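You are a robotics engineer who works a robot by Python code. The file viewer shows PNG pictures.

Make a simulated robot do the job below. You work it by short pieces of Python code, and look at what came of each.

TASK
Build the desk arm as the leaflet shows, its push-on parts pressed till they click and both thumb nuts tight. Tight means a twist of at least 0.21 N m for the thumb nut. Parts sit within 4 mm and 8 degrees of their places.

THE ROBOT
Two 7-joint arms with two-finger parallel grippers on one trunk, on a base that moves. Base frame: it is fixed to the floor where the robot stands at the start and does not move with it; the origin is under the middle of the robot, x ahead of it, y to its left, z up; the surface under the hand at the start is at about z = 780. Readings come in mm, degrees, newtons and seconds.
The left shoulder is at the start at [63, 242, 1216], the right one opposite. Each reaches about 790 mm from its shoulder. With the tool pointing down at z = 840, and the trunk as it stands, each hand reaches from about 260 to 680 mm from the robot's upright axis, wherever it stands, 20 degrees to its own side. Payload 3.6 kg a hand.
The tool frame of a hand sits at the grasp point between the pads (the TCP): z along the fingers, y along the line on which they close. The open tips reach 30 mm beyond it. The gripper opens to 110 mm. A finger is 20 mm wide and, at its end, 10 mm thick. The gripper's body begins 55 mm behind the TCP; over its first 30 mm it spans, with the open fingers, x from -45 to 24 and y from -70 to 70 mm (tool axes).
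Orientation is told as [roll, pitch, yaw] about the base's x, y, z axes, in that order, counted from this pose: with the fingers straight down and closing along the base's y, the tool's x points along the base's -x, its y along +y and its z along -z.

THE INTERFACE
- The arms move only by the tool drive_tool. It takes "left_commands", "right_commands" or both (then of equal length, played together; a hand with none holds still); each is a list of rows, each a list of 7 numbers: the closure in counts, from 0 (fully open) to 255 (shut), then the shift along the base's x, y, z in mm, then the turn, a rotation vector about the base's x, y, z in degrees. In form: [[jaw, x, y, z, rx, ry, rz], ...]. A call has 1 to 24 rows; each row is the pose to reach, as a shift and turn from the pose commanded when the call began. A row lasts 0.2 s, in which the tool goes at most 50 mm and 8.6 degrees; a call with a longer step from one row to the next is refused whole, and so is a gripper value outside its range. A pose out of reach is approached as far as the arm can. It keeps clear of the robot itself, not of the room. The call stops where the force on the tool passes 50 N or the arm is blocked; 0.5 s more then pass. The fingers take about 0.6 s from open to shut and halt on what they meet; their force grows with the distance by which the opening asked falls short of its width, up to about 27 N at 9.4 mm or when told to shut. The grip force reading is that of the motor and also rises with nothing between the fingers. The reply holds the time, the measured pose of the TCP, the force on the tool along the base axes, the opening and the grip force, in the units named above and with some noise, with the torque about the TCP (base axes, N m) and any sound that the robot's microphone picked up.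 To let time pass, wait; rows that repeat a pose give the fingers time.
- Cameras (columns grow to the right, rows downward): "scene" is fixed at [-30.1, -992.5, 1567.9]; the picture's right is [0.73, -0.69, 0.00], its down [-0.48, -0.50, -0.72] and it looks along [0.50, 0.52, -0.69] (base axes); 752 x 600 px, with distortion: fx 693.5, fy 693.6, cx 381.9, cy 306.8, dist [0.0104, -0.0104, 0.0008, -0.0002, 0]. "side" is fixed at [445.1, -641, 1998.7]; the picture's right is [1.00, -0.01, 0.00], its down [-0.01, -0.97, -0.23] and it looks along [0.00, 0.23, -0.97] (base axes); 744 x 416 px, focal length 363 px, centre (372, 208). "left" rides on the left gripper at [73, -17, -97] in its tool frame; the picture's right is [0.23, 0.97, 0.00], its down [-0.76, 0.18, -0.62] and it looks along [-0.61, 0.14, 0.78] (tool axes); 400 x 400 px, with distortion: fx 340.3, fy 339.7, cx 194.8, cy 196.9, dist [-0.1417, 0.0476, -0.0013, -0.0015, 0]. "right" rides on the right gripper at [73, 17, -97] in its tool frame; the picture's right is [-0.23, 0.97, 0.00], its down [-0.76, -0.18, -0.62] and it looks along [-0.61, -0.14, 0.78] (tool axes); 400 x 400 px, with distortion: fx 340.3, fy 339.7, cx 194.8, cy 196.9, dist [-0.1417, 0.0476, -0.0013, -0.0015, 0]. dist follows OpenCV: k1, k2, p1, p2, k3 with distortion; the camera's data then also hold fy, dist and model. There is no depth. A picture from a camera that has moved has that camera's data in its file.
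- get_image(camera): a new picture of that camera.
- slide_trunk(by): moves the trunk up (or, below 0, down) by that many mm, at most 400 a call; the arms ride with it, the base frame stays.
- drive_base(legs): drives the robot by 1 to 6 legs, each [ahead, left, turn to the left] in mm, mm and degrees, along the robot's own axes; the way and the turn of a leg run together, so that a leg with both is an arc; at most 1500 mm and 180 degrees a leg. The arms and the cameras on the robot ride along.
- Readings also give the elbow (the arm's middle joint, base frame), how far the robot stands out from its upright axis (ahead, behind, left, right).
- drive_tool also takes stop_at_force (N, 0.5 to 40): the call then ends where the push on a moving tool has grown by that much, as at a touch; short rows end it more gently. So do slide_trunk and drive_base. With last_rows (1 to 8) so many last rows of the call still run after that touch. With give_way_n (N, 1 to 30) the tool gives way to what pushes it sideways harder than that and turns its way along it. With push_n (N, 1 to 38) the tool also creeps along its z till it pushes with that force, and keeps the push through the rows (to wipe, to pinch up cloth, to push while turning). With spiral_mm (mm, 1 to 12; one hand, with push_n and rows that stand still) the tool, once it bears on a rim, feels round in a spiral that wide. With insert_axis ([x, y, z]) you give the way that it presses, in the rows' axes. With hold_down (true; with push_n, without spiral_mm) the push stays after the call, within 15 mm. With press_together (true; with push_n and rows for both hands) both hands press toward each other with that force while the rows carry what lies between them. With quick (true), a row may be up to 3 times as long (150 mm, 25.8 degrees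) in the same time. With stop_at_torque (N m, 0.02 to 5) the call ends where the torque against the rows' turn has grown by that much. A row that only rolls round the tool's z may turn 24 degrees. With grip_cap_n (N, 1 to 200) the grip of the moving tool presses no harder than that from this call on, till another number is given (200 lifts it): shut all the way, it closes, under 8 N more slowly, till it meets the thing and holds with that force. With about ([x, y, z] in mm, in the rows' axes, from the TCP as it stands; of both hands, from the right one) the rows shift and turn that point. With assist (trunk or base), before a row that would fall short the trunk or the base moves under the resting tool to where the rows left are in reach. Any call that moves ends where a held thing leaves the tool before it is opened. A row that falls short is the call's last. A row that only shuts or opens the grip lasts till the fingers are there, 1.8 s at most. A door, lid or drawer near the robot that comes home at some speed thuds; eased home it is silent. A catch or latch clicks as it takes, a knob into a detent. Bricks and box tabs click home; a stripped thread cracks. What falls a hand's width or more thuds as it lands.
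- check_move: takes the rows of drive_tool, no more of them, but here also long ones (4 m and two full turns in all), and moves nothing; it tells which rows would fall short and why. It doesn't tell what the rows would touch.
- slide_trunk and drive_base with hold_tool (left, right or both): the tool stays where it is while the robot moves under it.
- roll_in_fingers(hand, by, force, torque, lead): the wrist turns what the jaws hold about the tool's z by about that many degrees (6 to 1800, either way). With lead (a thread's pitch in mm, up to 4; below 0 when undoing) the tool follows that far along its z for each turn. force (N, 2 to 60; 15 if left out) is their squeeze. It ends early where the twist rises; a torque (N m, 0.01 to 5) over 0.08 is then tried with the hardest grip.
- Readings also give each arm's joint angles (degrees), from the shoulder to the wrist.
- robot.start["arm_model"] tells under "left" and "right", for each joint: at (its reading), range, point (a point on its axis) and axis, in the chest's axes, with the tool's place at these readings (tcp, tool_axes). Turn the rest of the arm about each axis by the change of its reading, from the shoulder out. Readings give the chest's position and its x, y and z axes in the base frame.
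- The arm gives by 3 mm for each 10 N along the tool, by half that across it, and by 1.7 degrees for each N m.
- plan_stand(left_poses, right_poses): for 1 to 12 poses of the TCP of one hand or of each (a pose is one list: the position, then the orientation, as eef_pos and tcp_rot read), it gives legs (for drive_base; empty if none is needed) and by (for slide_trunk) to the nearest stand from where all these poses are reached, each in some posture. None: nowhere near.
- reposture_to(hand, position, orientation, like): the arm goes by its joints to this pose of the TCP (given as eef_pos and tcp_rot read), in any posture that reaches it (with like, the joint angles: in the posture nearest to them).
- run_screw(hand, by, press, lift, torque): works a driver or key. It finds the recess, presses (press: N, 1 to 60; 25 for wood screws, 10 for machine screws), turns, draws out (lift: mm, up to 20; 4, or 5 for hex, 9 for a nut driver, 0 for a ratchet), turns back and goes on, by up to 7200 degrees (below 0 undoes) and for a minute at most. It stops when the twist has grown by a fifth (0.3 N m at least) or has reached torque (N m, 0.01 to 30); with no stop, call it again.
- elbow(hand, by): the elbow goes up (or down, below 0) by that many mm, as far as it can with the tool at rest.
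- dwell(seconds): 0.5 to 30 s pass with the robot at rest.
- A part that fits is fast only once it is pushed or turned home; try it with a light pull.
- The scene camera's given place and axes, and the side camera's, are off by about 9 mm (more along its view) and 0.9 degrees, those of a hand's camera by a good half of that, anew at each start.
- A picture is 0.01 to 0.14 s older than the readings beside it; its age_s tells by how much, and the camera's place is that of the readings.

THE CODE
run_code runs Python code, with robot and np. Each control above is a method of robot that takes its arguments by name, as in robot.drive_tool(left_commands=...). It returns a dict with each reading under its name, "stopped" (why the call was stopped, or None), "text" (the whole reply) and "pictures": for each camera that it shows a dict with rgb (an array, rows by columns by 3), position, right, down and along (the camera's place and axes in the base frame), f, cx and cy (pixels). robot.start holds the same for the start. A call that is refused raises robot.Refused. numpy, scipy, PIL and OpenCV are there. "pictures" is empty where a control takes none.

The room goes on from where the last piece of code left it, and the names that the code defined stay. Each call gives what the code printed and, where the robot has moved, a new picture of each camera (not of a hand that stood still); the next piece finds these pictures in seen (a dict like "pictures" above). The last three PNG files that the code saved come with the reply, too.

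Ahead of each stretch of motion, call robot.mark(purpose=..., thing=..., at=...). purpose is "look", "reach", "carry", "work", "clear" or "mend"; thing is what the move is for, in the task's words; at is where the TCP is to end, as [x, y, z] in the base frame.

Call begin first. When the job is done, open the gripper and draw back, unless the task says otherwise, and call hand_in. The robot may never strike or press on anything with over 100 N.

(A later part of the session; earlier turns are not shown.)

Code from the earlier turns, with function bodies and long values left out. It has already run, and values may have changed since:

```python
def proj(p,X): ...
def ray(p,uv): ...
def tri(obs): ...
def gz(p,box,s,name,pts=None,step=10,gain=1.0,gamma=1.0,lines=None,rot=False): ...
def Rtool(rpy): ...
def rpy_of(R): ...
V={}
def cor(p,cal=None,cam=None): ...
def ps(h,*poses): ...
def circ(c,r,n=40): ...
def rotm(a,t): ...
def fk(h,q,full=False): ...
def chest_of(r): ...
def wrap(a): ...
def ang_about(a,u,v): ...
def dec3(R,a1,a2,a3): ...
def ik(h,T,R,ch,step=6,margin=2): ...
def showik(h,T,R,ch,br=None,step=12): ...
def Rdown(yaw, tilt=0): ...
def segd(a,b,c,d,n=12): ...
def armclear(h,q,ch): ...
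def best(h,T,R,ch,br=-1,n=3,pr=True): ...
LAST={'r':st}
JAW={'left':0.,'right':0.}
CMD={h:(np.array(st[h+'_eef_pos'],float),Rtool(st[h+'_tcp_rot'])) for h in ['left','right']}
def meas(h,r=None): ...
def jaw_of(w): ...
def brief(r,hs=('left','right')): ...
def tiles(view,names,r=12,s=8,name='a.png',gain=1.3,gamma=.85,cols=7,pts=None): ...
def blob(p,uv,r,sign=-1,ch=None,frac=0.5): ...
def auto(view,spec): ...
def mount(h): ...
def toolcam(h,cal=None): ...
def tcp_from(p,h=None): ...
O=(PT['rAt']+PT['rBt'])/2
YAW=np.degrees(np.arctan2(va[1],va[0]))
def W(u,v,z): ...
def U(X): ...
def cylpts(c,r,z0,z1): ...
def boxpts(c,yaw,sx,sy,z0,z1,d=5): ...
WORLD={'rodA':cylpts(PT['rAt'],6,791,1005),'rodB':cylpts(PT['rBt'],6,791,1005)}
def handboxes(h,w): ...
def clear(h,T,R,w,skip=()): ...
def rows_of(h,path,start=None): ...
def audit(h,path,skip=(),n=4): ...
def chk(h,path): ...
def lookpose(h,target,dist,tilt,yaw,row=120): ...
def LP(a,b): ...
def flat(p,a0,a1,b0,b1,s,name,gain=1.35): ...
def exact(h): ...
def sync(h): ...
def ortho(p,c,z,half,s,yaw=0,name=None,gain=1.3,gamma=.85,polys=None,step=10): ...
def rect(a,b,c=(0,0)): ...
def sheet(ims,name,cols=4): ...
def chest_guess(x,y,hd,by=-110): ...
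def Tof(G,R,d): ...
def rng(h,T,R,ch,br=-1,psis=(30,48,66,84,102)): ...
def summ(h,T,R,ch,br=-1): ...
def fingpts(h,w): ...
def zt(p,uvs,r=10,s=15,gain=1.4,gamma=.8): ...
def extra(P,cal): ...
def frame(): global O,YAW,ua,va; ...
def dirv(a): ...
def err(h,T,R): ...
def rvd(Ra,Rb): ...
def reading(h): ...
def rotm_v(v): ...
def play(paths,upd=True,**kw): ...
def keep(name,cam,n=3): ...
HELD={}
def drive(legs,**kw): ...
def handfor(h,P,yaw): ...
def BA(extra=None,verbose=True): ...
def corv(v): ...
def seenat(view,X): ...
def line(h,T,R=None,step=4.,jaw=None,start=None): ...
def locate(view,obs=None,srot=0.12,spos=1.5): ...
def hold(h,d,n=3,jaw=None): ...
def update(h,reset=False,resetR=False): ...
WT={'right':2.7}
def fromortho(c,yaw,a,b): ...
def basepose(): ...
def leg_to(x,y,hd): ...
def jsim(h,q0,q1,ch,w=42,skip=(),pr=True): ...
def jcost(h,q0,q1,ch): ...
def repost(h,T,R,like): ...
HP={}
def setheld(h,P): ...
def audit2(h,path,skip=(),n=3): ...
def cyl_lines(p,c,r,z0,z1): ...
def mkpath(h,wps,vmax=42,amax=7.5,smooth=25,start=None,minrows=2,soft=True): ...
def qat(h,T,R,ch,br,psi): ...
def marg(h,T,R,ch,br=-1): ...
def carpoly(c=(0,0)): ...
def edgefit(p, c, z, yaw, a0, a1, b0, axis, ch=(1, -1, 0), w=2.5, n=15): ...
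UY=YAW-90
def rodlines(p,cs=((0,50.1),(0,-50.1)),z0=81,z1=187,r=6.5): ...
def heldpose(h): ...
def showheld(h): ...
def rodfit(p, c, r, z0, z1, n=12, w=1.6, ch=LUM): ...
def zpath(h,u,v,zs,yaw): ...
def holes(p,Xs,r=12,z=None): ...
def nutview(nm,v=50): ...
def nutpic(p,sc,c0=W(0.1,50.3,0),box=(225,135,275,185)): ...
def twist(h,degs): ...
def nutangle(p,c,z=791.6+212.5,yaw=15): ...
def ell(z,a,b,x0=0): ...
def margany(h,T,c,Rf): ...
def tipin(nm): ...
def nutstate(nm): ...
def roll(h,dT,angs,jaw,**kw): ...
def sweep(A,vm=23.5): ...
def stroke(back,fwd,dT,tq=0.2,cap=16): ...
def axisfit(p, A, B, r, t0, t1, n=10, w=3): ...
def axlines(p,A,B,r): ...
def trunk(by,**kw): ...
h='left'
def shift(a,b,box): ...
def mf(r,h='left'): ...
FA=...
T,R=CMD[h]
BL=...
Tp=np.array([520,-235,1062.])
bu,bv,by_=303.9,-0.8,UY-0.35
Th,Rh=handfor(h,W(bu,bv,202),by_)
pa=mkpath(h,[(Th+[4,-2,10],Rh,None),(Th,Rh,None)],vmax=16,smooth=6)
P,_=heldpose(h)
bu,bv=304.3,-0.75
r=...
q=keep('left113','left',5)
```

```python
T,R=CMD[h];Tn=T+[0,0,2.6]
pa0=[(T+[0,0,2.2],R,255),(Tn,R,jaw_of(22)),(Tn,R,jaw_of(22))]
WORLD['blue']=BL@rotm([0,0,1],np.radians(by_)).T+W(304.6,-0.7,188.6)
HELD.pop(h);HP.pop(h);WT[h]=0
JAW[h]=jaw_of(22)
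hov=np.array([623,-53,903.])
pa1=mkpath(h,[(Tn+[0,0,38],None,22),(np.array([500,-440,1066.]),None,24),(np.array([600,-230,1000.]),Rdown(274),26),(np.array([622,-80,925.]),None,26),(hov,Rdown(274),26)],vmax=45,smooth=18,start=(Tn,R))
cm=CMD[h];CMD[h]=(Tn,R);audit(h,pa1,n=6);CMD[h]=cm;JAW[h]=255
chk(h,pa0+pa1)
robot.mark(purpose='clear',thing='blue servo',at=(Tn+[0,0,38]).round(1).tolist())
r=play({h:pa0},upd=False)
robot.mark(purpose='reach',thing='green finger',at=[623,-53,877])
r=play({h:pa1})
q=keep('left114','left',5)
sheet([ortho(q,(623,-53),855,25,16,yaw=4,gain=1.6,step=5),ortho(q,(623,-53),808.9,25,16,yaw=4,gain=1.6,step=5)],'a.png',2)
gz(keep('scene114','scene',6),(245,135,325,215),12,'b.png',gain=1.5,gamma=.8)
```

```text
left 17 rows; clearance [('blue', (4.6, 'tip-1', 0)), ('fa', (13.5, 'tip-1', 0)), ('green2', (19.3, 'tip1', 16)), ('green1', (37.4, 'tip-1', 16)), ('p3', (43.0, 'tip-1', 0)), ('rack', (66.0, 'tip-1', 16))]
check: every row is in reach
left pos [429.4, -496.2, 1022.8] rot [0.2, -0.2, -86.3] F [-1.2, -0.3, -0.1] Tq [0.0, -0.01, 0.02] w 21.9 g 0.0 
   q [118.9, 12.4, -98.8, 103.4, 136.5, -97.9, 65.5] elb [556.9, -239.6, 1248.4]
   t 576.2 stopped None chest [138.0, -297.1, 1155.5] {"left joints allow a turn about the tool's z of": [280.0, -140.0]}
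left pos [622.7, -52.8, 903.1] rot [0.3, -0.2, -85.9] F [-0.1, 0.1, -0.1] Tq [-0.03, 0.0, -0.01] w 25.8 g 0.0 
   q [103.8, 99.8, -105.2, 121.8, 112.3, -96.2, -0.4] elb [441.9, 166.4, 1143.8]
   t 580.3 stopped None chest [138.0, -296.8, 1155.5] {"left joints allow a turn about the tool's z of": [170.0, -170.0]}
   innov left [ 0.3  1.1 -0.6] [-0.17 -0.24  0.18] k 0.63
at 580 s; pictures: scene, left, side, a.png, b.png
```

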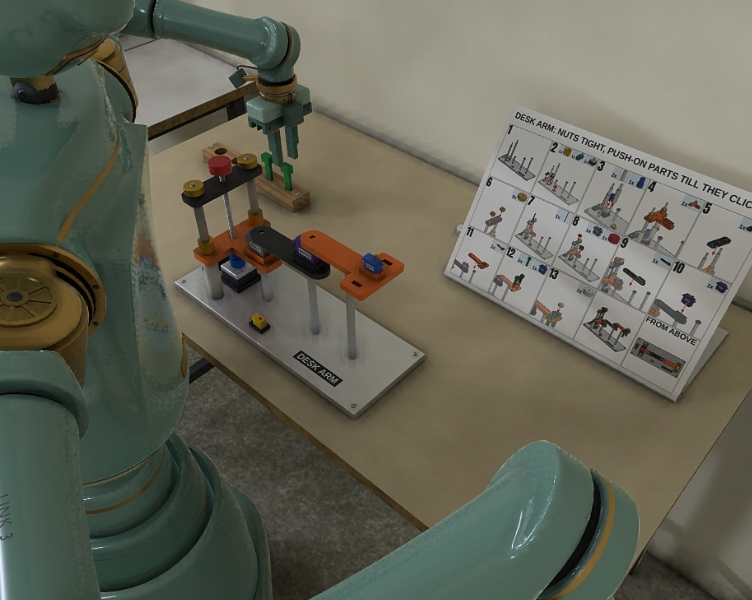

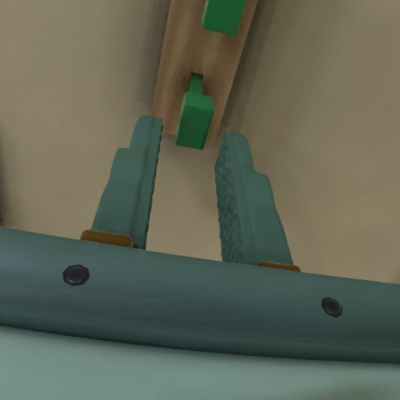

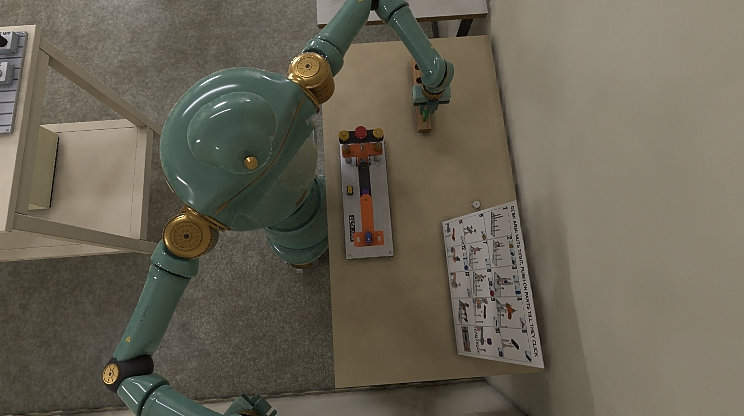

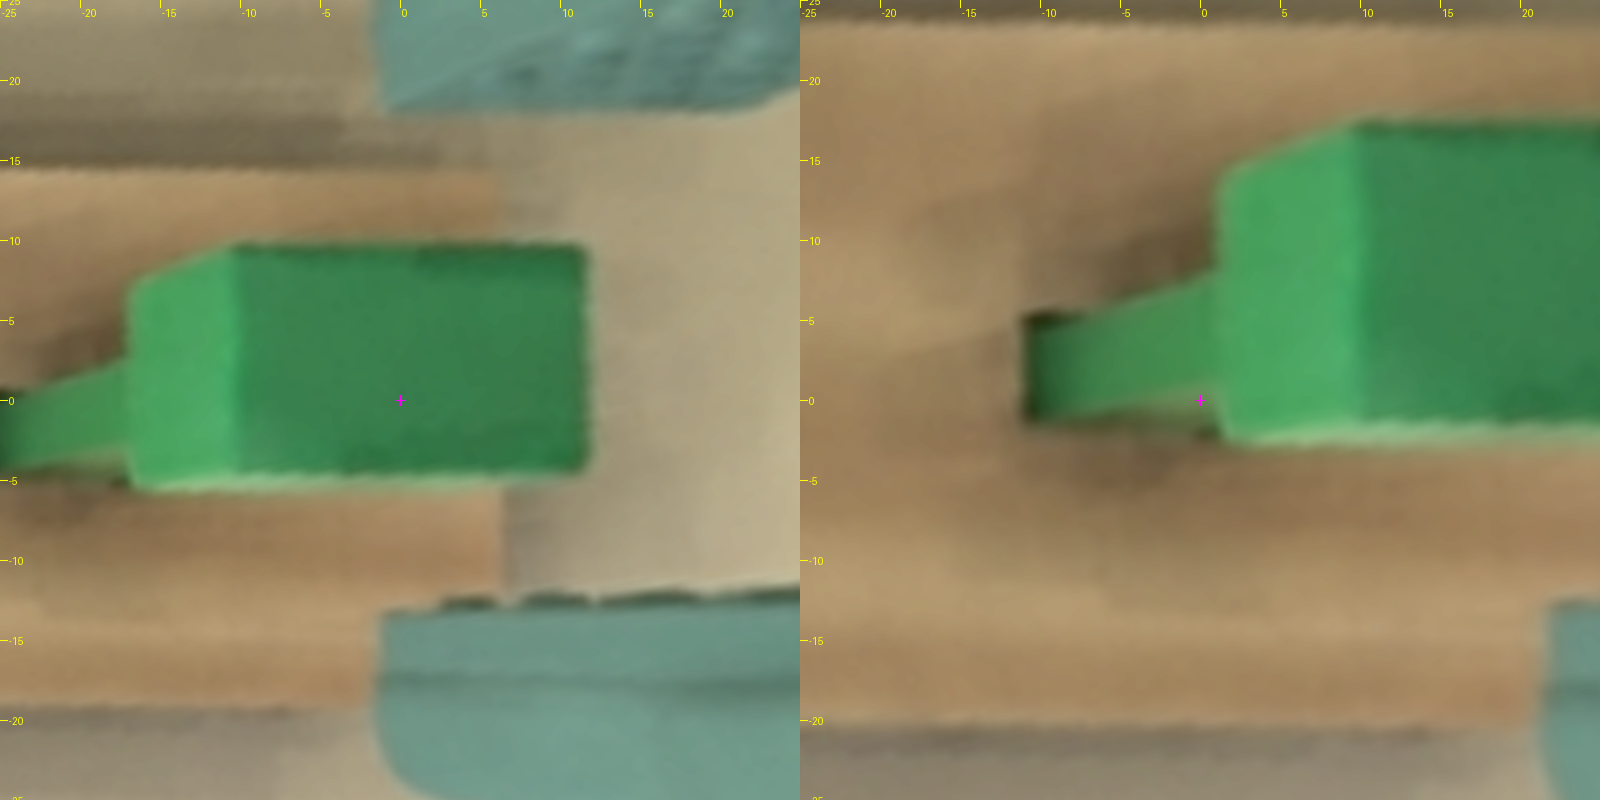

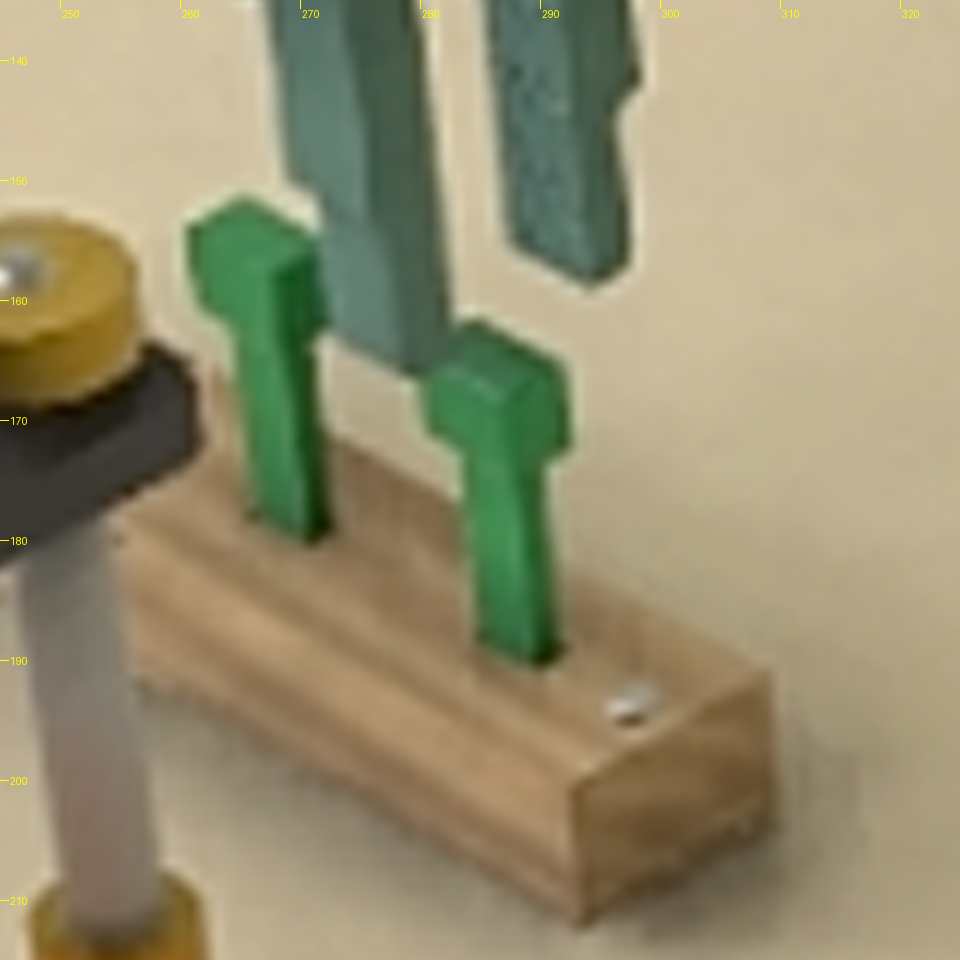

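```python
s=cor(V['scene114'])
c=(623,-53)
def pix(q,a,b,z,c=c,yaw=4):
    X=fromortho(c,yaw,a,b);X[2]=z;return proj(q,X[None])[0]
X,e=tri([(s,(286.1,165.0)),(q,pix(q,0.75,2.6,855))])[:2];print(X,e)
X2,e=tri([(s,(288.3,189.0)),(q,pix(q,-3.7,2.0,808.9))])[:2];print(X2,e)
ims=[ortho(q,c,z,20,16,yaw=4,gain=1.6,step=5) for z in(863,847)]+[ortho(s,c,863,20,16,yaw=4,gain=1.6,step=5)]
sheet(ims,'a.png',3)
```

```text
[625.05 -50.87 860.69] [array([-0.1,  0.1]), array([0.5, 0.4])]
[625.04 -49.96 806.81] [array([-0.,  0.]), array([0.1, 0.1])]
at 580 s; pictures: a.png
```

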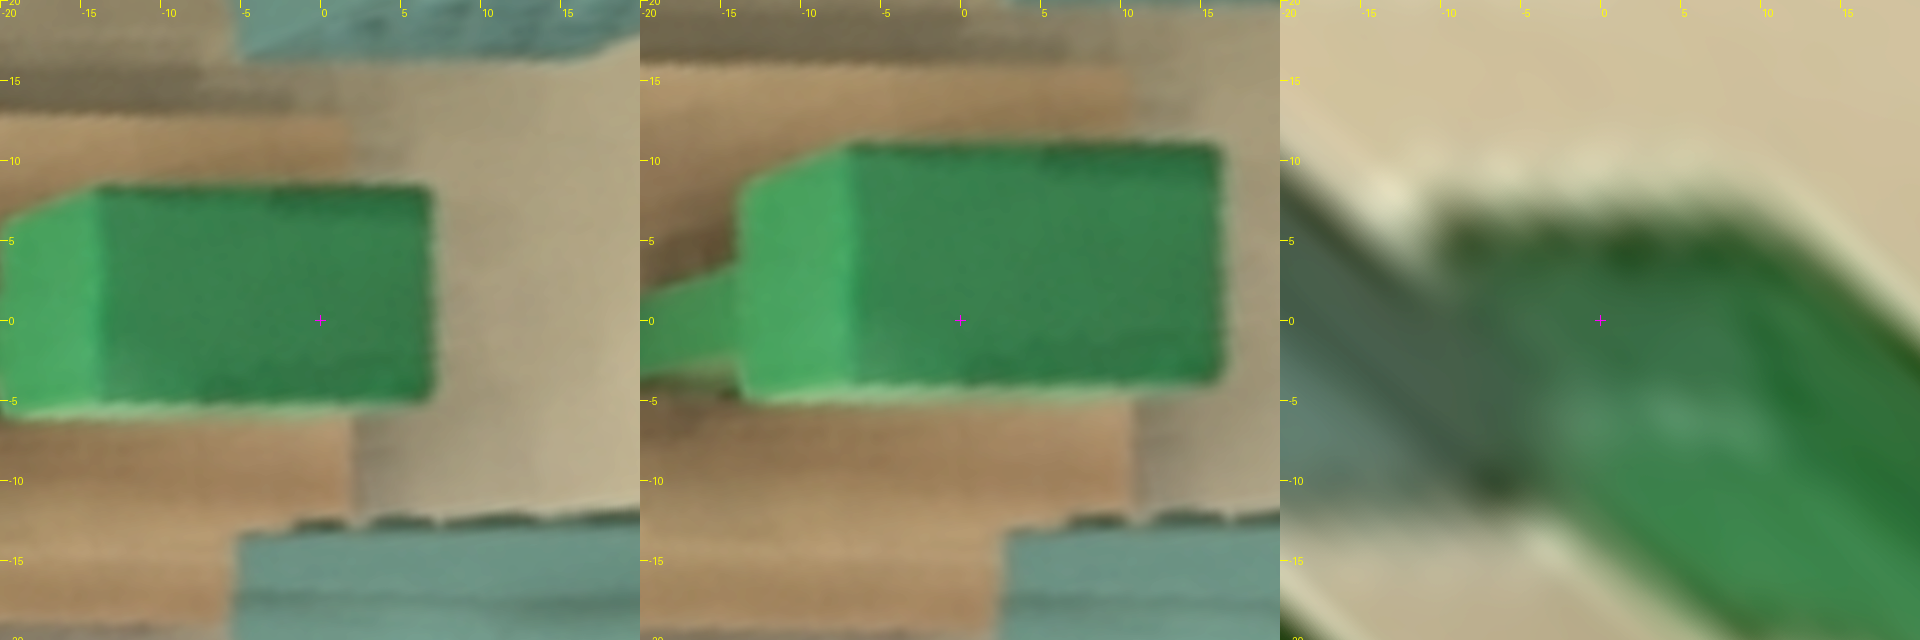

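```python
G=np.array([625.0,-50.5,883.3]);gy=274.3
pa=mkpath(h,[(G,Rdown(gy),22)],vmax=12)
pa=pa+[(pa[-1][0],pa[-1][1],255)]
r=play({h:pa})
q=keep('left115','left',5)
sheet([ortho(q,G[:2],z,20,16,yaw=gy-270,gain=1.8,step=5,polys=[rect(21,14),rect(14,6)]) for z in(861.3,845.5,808)],'a.png',3)
```

```text
left pos [625.4, -52.4, 884.6] rot [0.0, 0.1, -85.8] F [-0.1, -0.2, 0.0] Tq [0.01, -0.02, -0.01] w 13.1 g 26.7 
   q [102.1, 98.6, -107.3, 120.3, 109.1, -91.7, -2.4] elb [445.8, 166.0, 1143.2]
   t 582.2 stopped None chest [138.1, -296.8, 1155.5] {"left joints allow a turn about the tool's z of": [170.0, -170.0]}
   innov left [ 0.7 -1.   1.2] [ 0.06 -0.01 -0.11] k 0.62
at 582 s; pictures: scene, left, side, a.png
```

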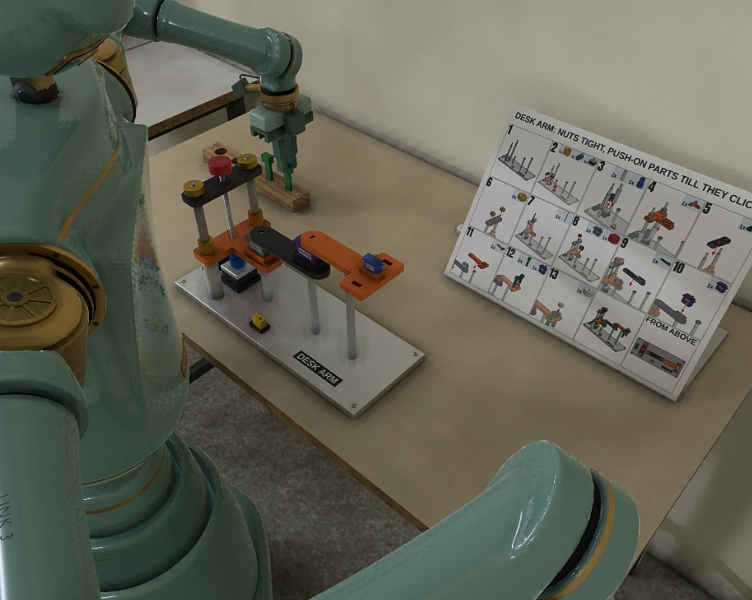

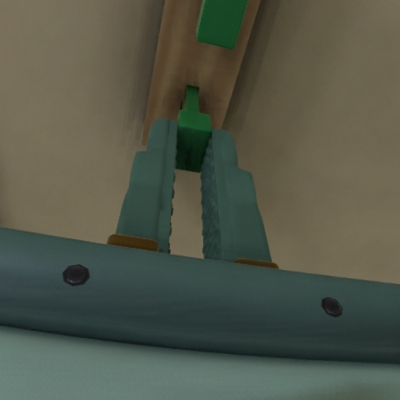

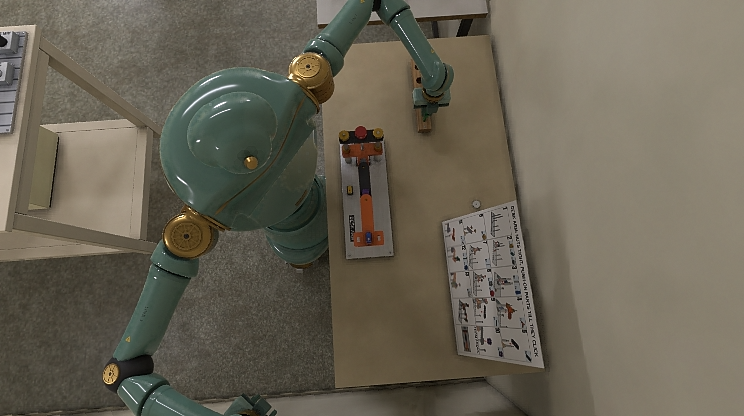

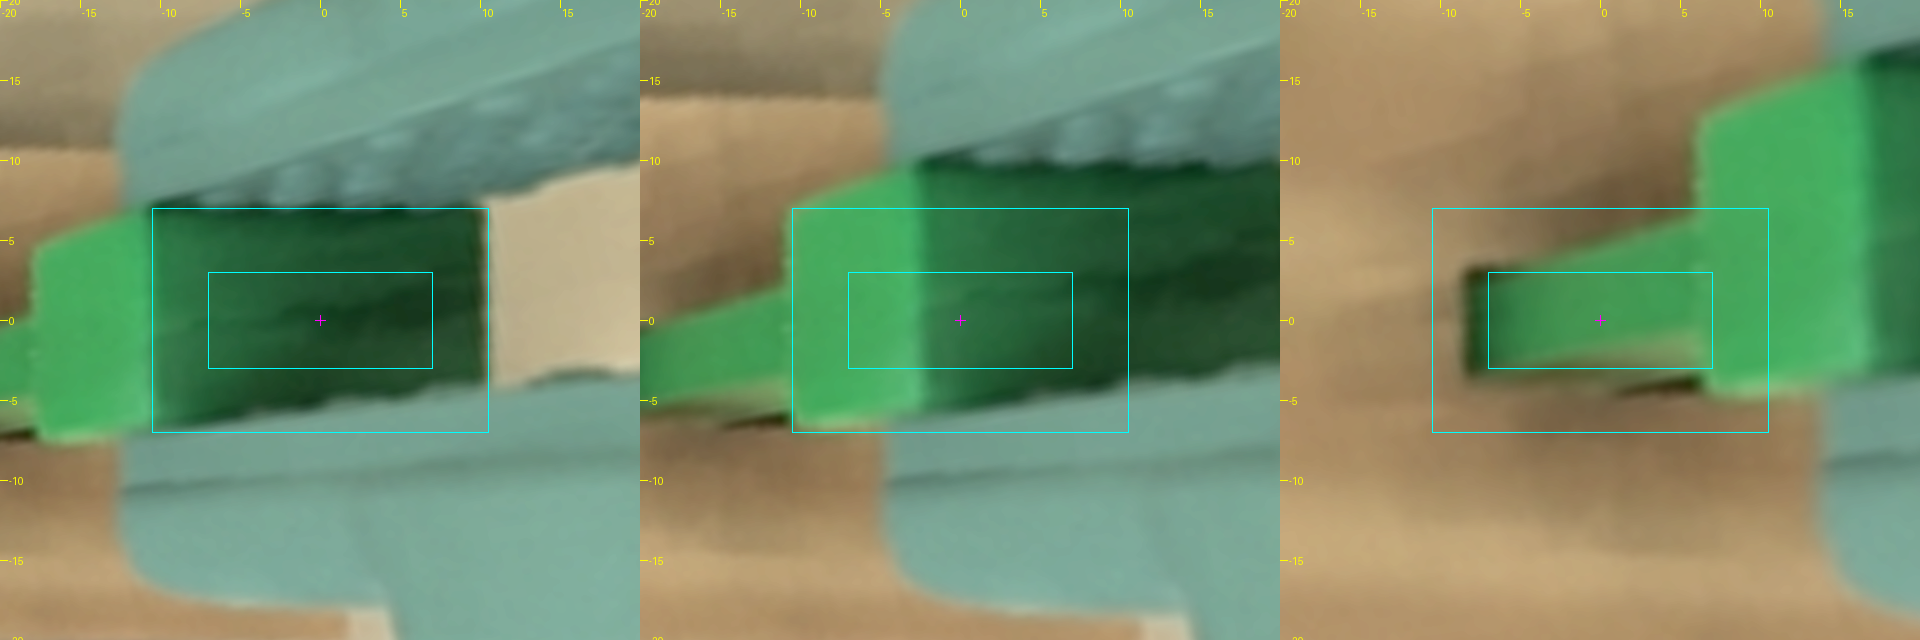

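```python
T,R=CMD[h]
P=fromortho(G,gy-270,-0.3,0.2);P[2]=845.5
Rp=rotm([0,0,1],np.radians(gy-360))
HELD[h]={'R':R.T@Rp,'p':R.T@(P-T)};print(HELD[h]['p'])
GR=np.vstack([boxpts((0,0),0,21,14,0,16,3),boxpts((0,0),0,14,6,-60,0,3),boxpts((0,0),0,14,6,-60.01,-60,3)])
setheld(h,GR);WT[h]=0.1;WORLD.pop('green2',None)
WORLD['green1']=GR@Rp.T+[621.2,3,845.5]
Th,Rh=handfor(h,W(304.9,28.3,188.6+60+9),by_)
pa=[(T+[0,0,d],R,255) for d in(4,12,24,40)]+mkpath(h,[(T+[0,-4,62],None,None),(np.array([600,-200,1030.]),Rh,None),(np.array([520,-440,1104.]),Rh,None),(Th+[3,2,10],Rh,None),(Th,Rh,None)],vmax=44,smooth=16,start=(T+[0,0,40],R))
audit2(h,pa[4:],skip=(),n=4);chk(h,pa)
robot.mark(purpose='carry',thing='green finger',at=handfor(h,W(304.9,28.3,188.6),by_)[0].round(1).tolist())
r=play({h:pa});showheld(h)
q=keep('left116','left',6);s=keep('scene116','scene',6)
P,_=heldpose(h)
c=W(304.9,28.3,0)[:2]
sheet([ortho(q,c,O[2]+188.6,20,18,yaw=YAW,gain=1.6,step=5,polys=[rect(14.9,6.9)]),ortho(q,c,P[2]-60,20,18,yaw=YAW,gain=1.6,step=5,polys=[rect(14,6,U(P)[:2]-[304.9,28.3])])],'a.png',2)
Rp=heldpose(h)[1]
L=[proj(s,np.array([[a,b,z] for a,b in rect(14,6)])@Rp.T+P) for z in(-60,)]+[proj(s,np.array([W(304.9+a,28.3+b,188.6) for a,b in rect(14.9,6.9)]))]
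gz(s,(355,200,415,290),12,'b.png',gain=1.5,gamma=.8,lines=L)
```

```text
[ 0.95 -0.22 38.57]
left 17 rows; clearance [('green1', (41.7, 'tip1', 0)), ('blue', (48.7, 'tip-1', 16)), ('fa', (68.2, 'tip-1', 16)), ('rack', (74.4, 'tip-1', 0))]
   held [('rack', (1.4, 0)), ('fa', (9.0, 16)), ('blue', (20.0, 16)), ('green1', (33.8, 0))]
check: every row is in reach
left pos [458.1, -497.3, 1085.4] rot [0.0, 0.0, -86.3] F [0.1, -0.1, 0.2] Tq [0.03, -0.01, 0.0] w 13.1 g 26.5 
   q [121.3, 14.6, -93.0, 96.8, 146.0, -109.6, 64.3] elb [556.1, -225.5, 1265.8]
   t 587.2 stopped None chest [138.5, -296.3, 1158.5] {"left joints allow a turn about the tool's z of": [280.0, -140.0]}
   innov left [-0.6 -2.8 -1.9] [ 0.02 -0.01  0.1 ] k 0.62
held at [306.6   27.78 256.42] yaw err -0.30 tilt(u,v) deg [ 0.01 -0.01]
at 587 s; pictures: scene, left, side, a.png, b.png
```

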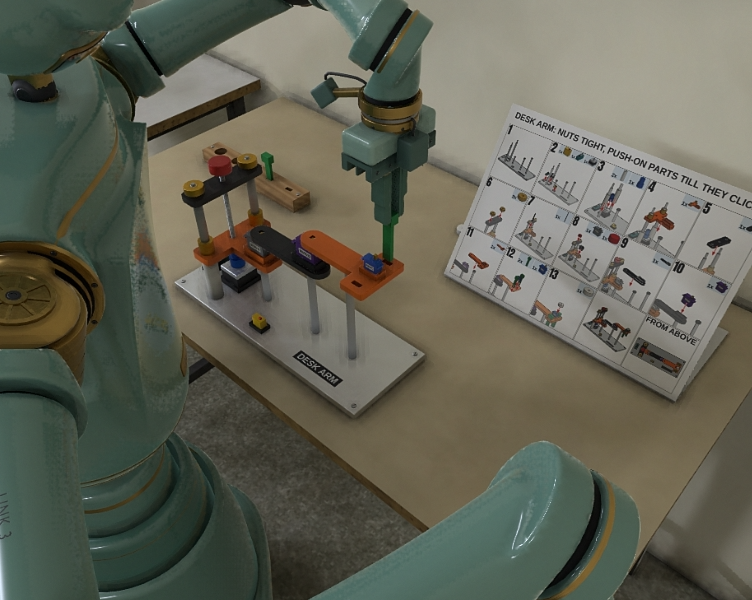

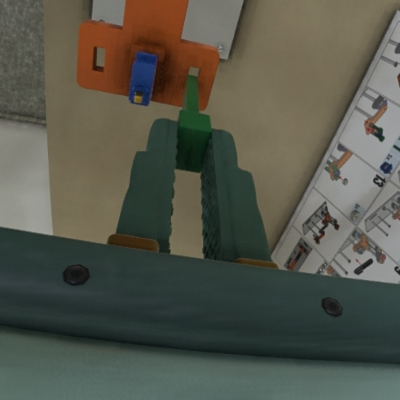

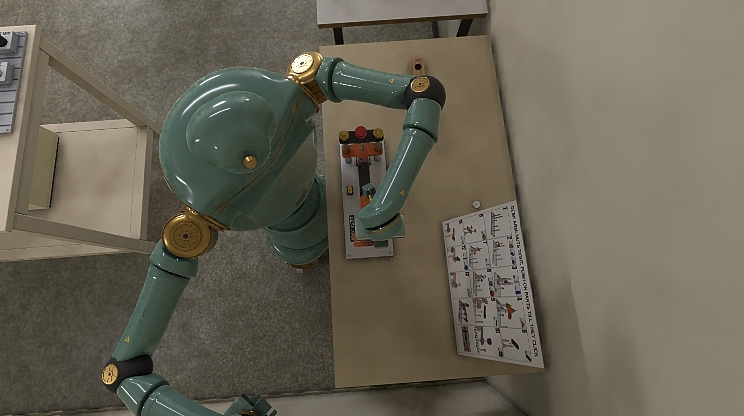

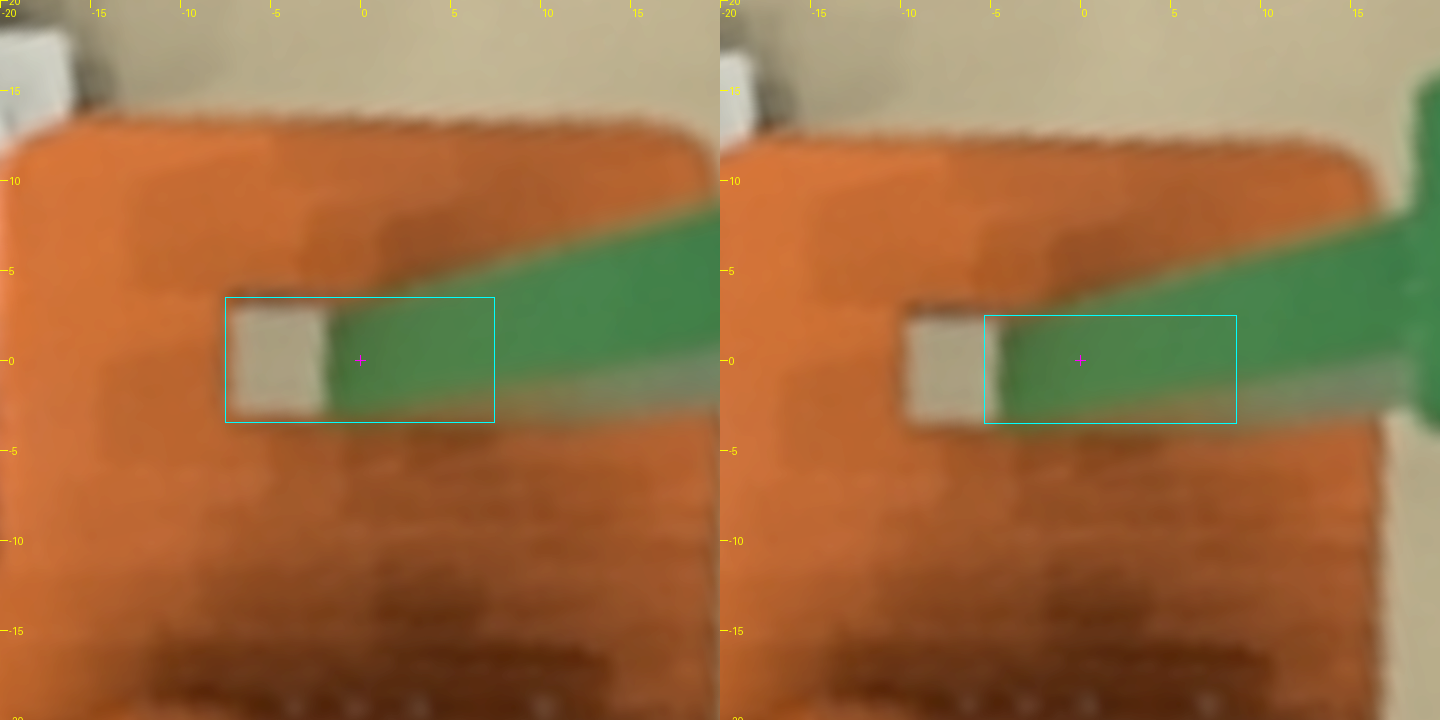

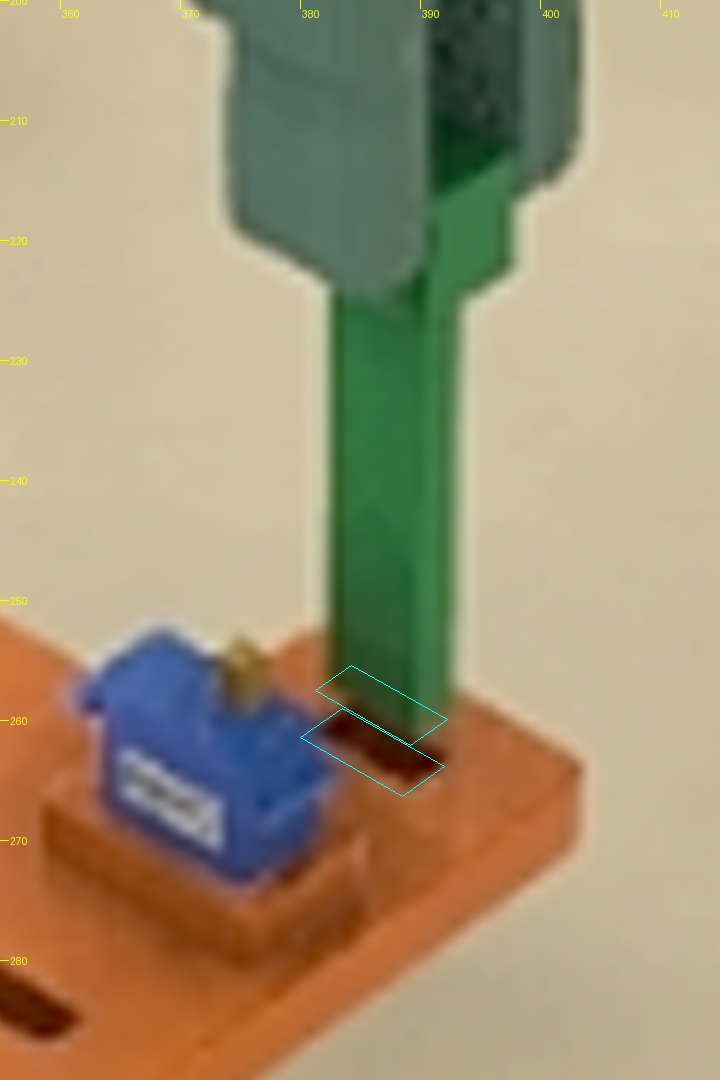

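```python
gu,gv=304.65,29.1
r=play({h:zpath(h,gu,gv,[254,251.5,250.6],by_)},upd=False);showheld(h)
q=keep('left117','left',8);s=keep('scene117','scene',6)
P,Rp=heldpose(h)
c=W(305.15,28.7,0)[:2]
sheet([ortho(q,c,O[2]+188.6,12,30,yaw=YAW,gain=1.6,step=2,polys=[rect(14.9,6.9)]),ortho(q,c,P[2]-59.5,12,30,yaw=YAW,gain=1.6,step=2,polys=[rect(14,6)])],'a.png',2)
gz(s,(370,240,410,280),20,'b.png',gain=1.5,gamma=.8)
```

```text
left pos [458.8, -493.3, 1080.5] rot [0.0, 0.0, -86.3] F [-0.1, 0.4, -1.1] Tq [-0.04, 0.03, 0.0] w 13.1 g 27.2 
   q [120.7, 15.2, -93.2, 97.8, 145.1, -109.1, 64.3] elb [561.4, -222.5, 1261.8]
   t 588.1 stopped None chest [138.5, -296.2, 1158.5] {"left joints allow a turn about the tool's z of": [280.0, -140.0]}
held at [304.65  29.1  250.6 ] yaw err -0.35 tilt(u,v) deg [0. 0.]
at 588 s; pictures: scene, left, side, a.png, b.png
```

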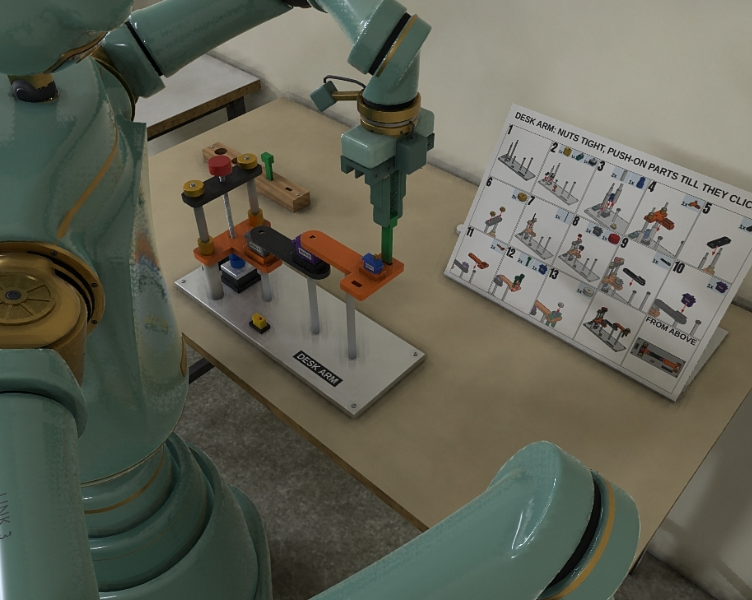

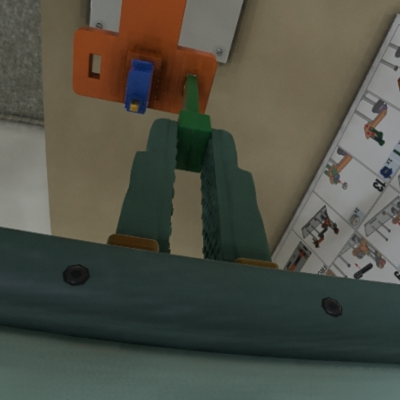

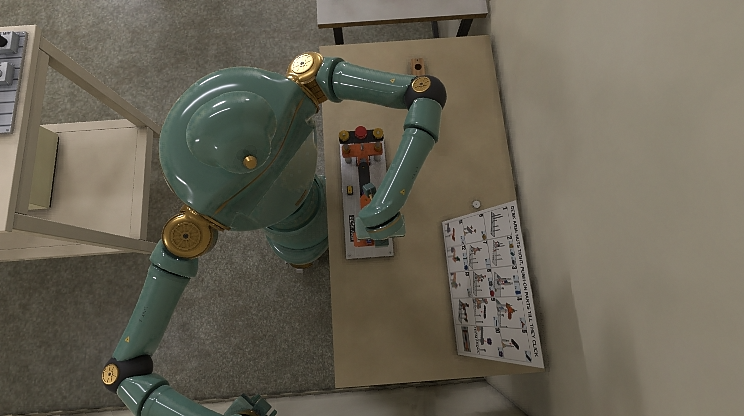

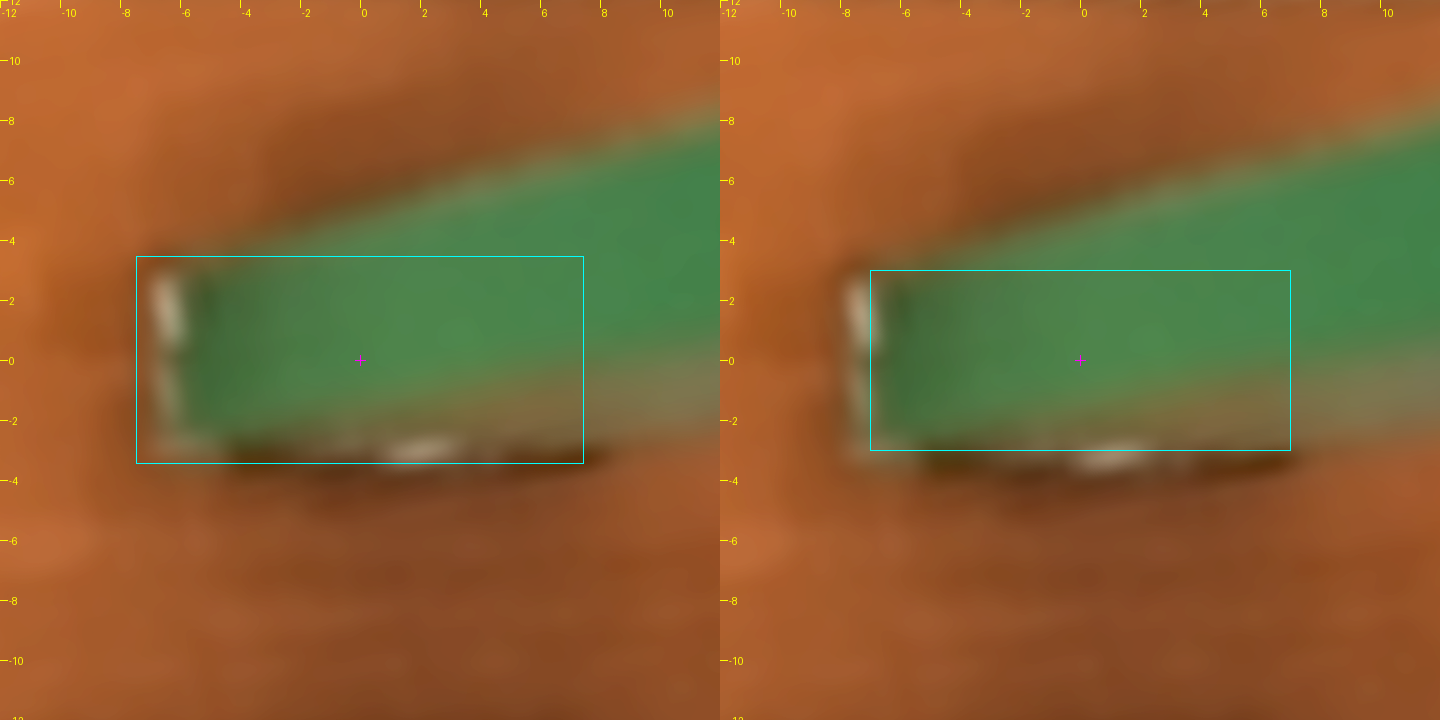

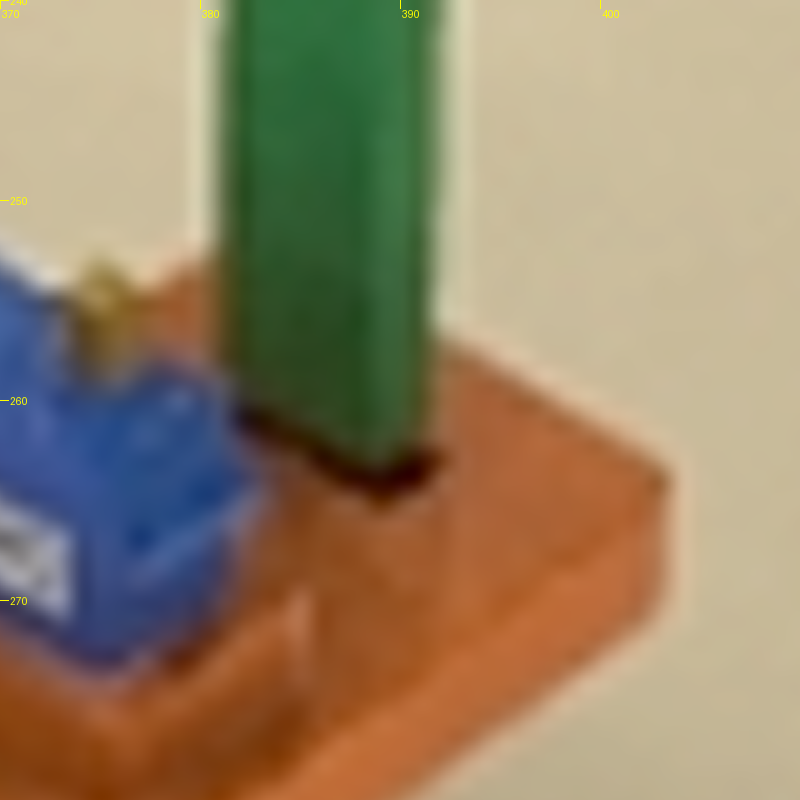

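```python
zs=[249.3,248,246.5,244,240,235,230,225,220,215,210,205,200,196,193,191.5]
pa=[(*handfor(h,W(np.interp(z,[190,245],[305.25,305.05]),np.interp(z,[190,245],[28.7,29.1]),z),by_),255) for z in zs]
robot.mark(purpose='carry',thing='green finger',at=handfor(h,W(305.25,28.7,188.6),by_)[0].round(1).tolist())
r=play({h:pa},stop_at_force=3.5,upd=False);showheld(h)
if not r['stopped']:
    robot.mark(purpose='work',thing='green finger',at=handfor(h,W(305.25,28.7,188.6),by_)[0].round(1).tolist())
    r=play({h:zpath(h,305.25,28.7,[190.2,189,188,187.2,187.2,187.2],by_)},upd=False)
q=keep('left118','left',5)
gz(keep('scene118','scene',4),(300,210,430,340),8,'b.png',gain=1.6,gamma=.8)
```

```text
left pos [458.2, -493.7, 1078.3] rot [0.0, 0.0, -86.3] F [0.2, 1.0, 0.2] Tq [-0.02, -0.03, 0.02] w 13.1 g 26.8 
   q [120.5, 15.2, -93.3, 98.0, 144.8, -108.8, 64.4] elb [558.3, -221.7, 1264.4]
   t 589.6 stopped stopped in row 5 (left hand): the force on the tool changed by as much as was asked; the commanded pose now lies on the row's line, as far along as the tool got chest [138.5, -296.3, 1158.5] {"left joints allow a turn about the tool's z of": [280.0, -140.0], 'stopped in row 5 (left hand)': "the force on the tool changed by as much as was asked; the commanded pose now lies on the row's line, as far along as the tool got"}
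   innov left [-0.3  1.5 55.8] [0.05 0.02 0.08] k 1.00
held at [303.68  28.5  247.26] yaw err -0.31 tilt(u,v) deg [0.02 0.01]
at 590 s; pictures: scene, side, b.png
```

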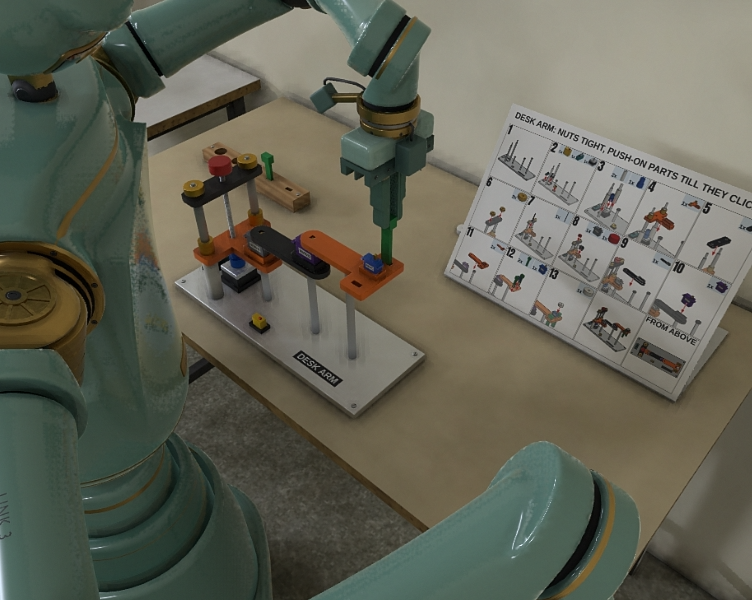

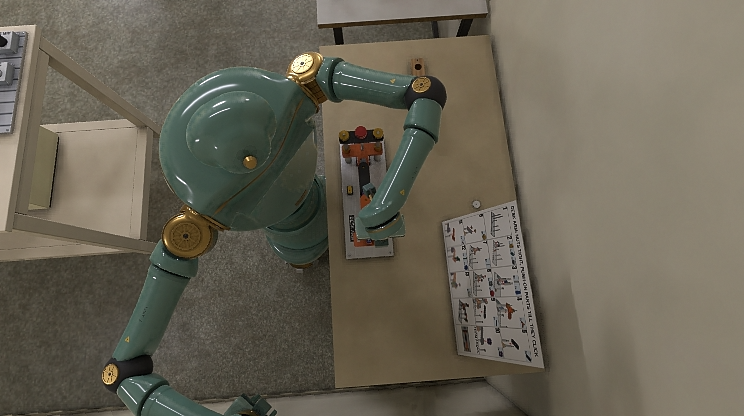

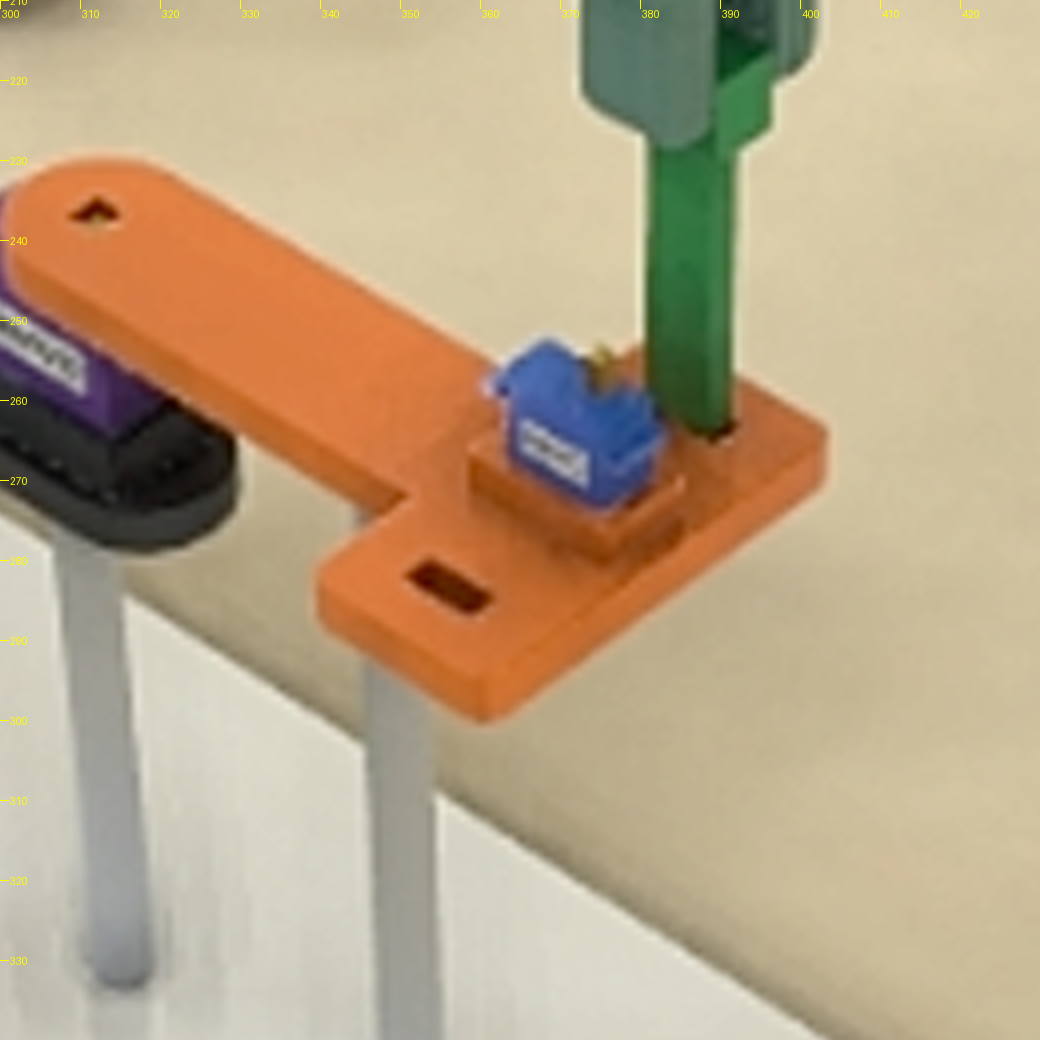

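```python
q=keep('left118','left',10)
P,Rp=heldpose(h);c=W(U(P)[0],U(P)[1],0)[:2]
i1=ortho(q,c,P[2]-59,12,30,yaw=YAW,gain=1.9,gamma=.8,step=2,polys=[rect(14,6)])
i2=ortho(q,c,P[2]-59,70,5.14,yaw=YAW,gain=1.6,step=10,polys=[rect(14.9,6.9),rect(14.9,6.9,(-.35,-58))])
sheet([i1,i2],'a.png',2)
gz(keep('scene118','scene',8),(370,240,410,280),20,'b.png',gain=1.8,gamma=.8)
print(edgefit(q,c,P[2]-59,YAW,-12,12,13,0,ch=(1,0,-1)),edgefit(q,c,P[2]-59,YAW,-5,8,-20,1,ch=(1,0,-1),w=2),edgefit(q,c,P[2]-59,YAW,-60,-45,20,1,ch=(1,0,-1),w=3),edgefit(q,c,P[2]-59,YAW,-12,12,-71,0,ch=(1,0,-1)))
```

```text
(12.81, -0.74, 0.06) (-21.24, 0.23, 0.02) (20.48, 0.02, 0.07) (-71.16, -0.62, 0.04)
at 590 s; pictures: a.png, b.png
```

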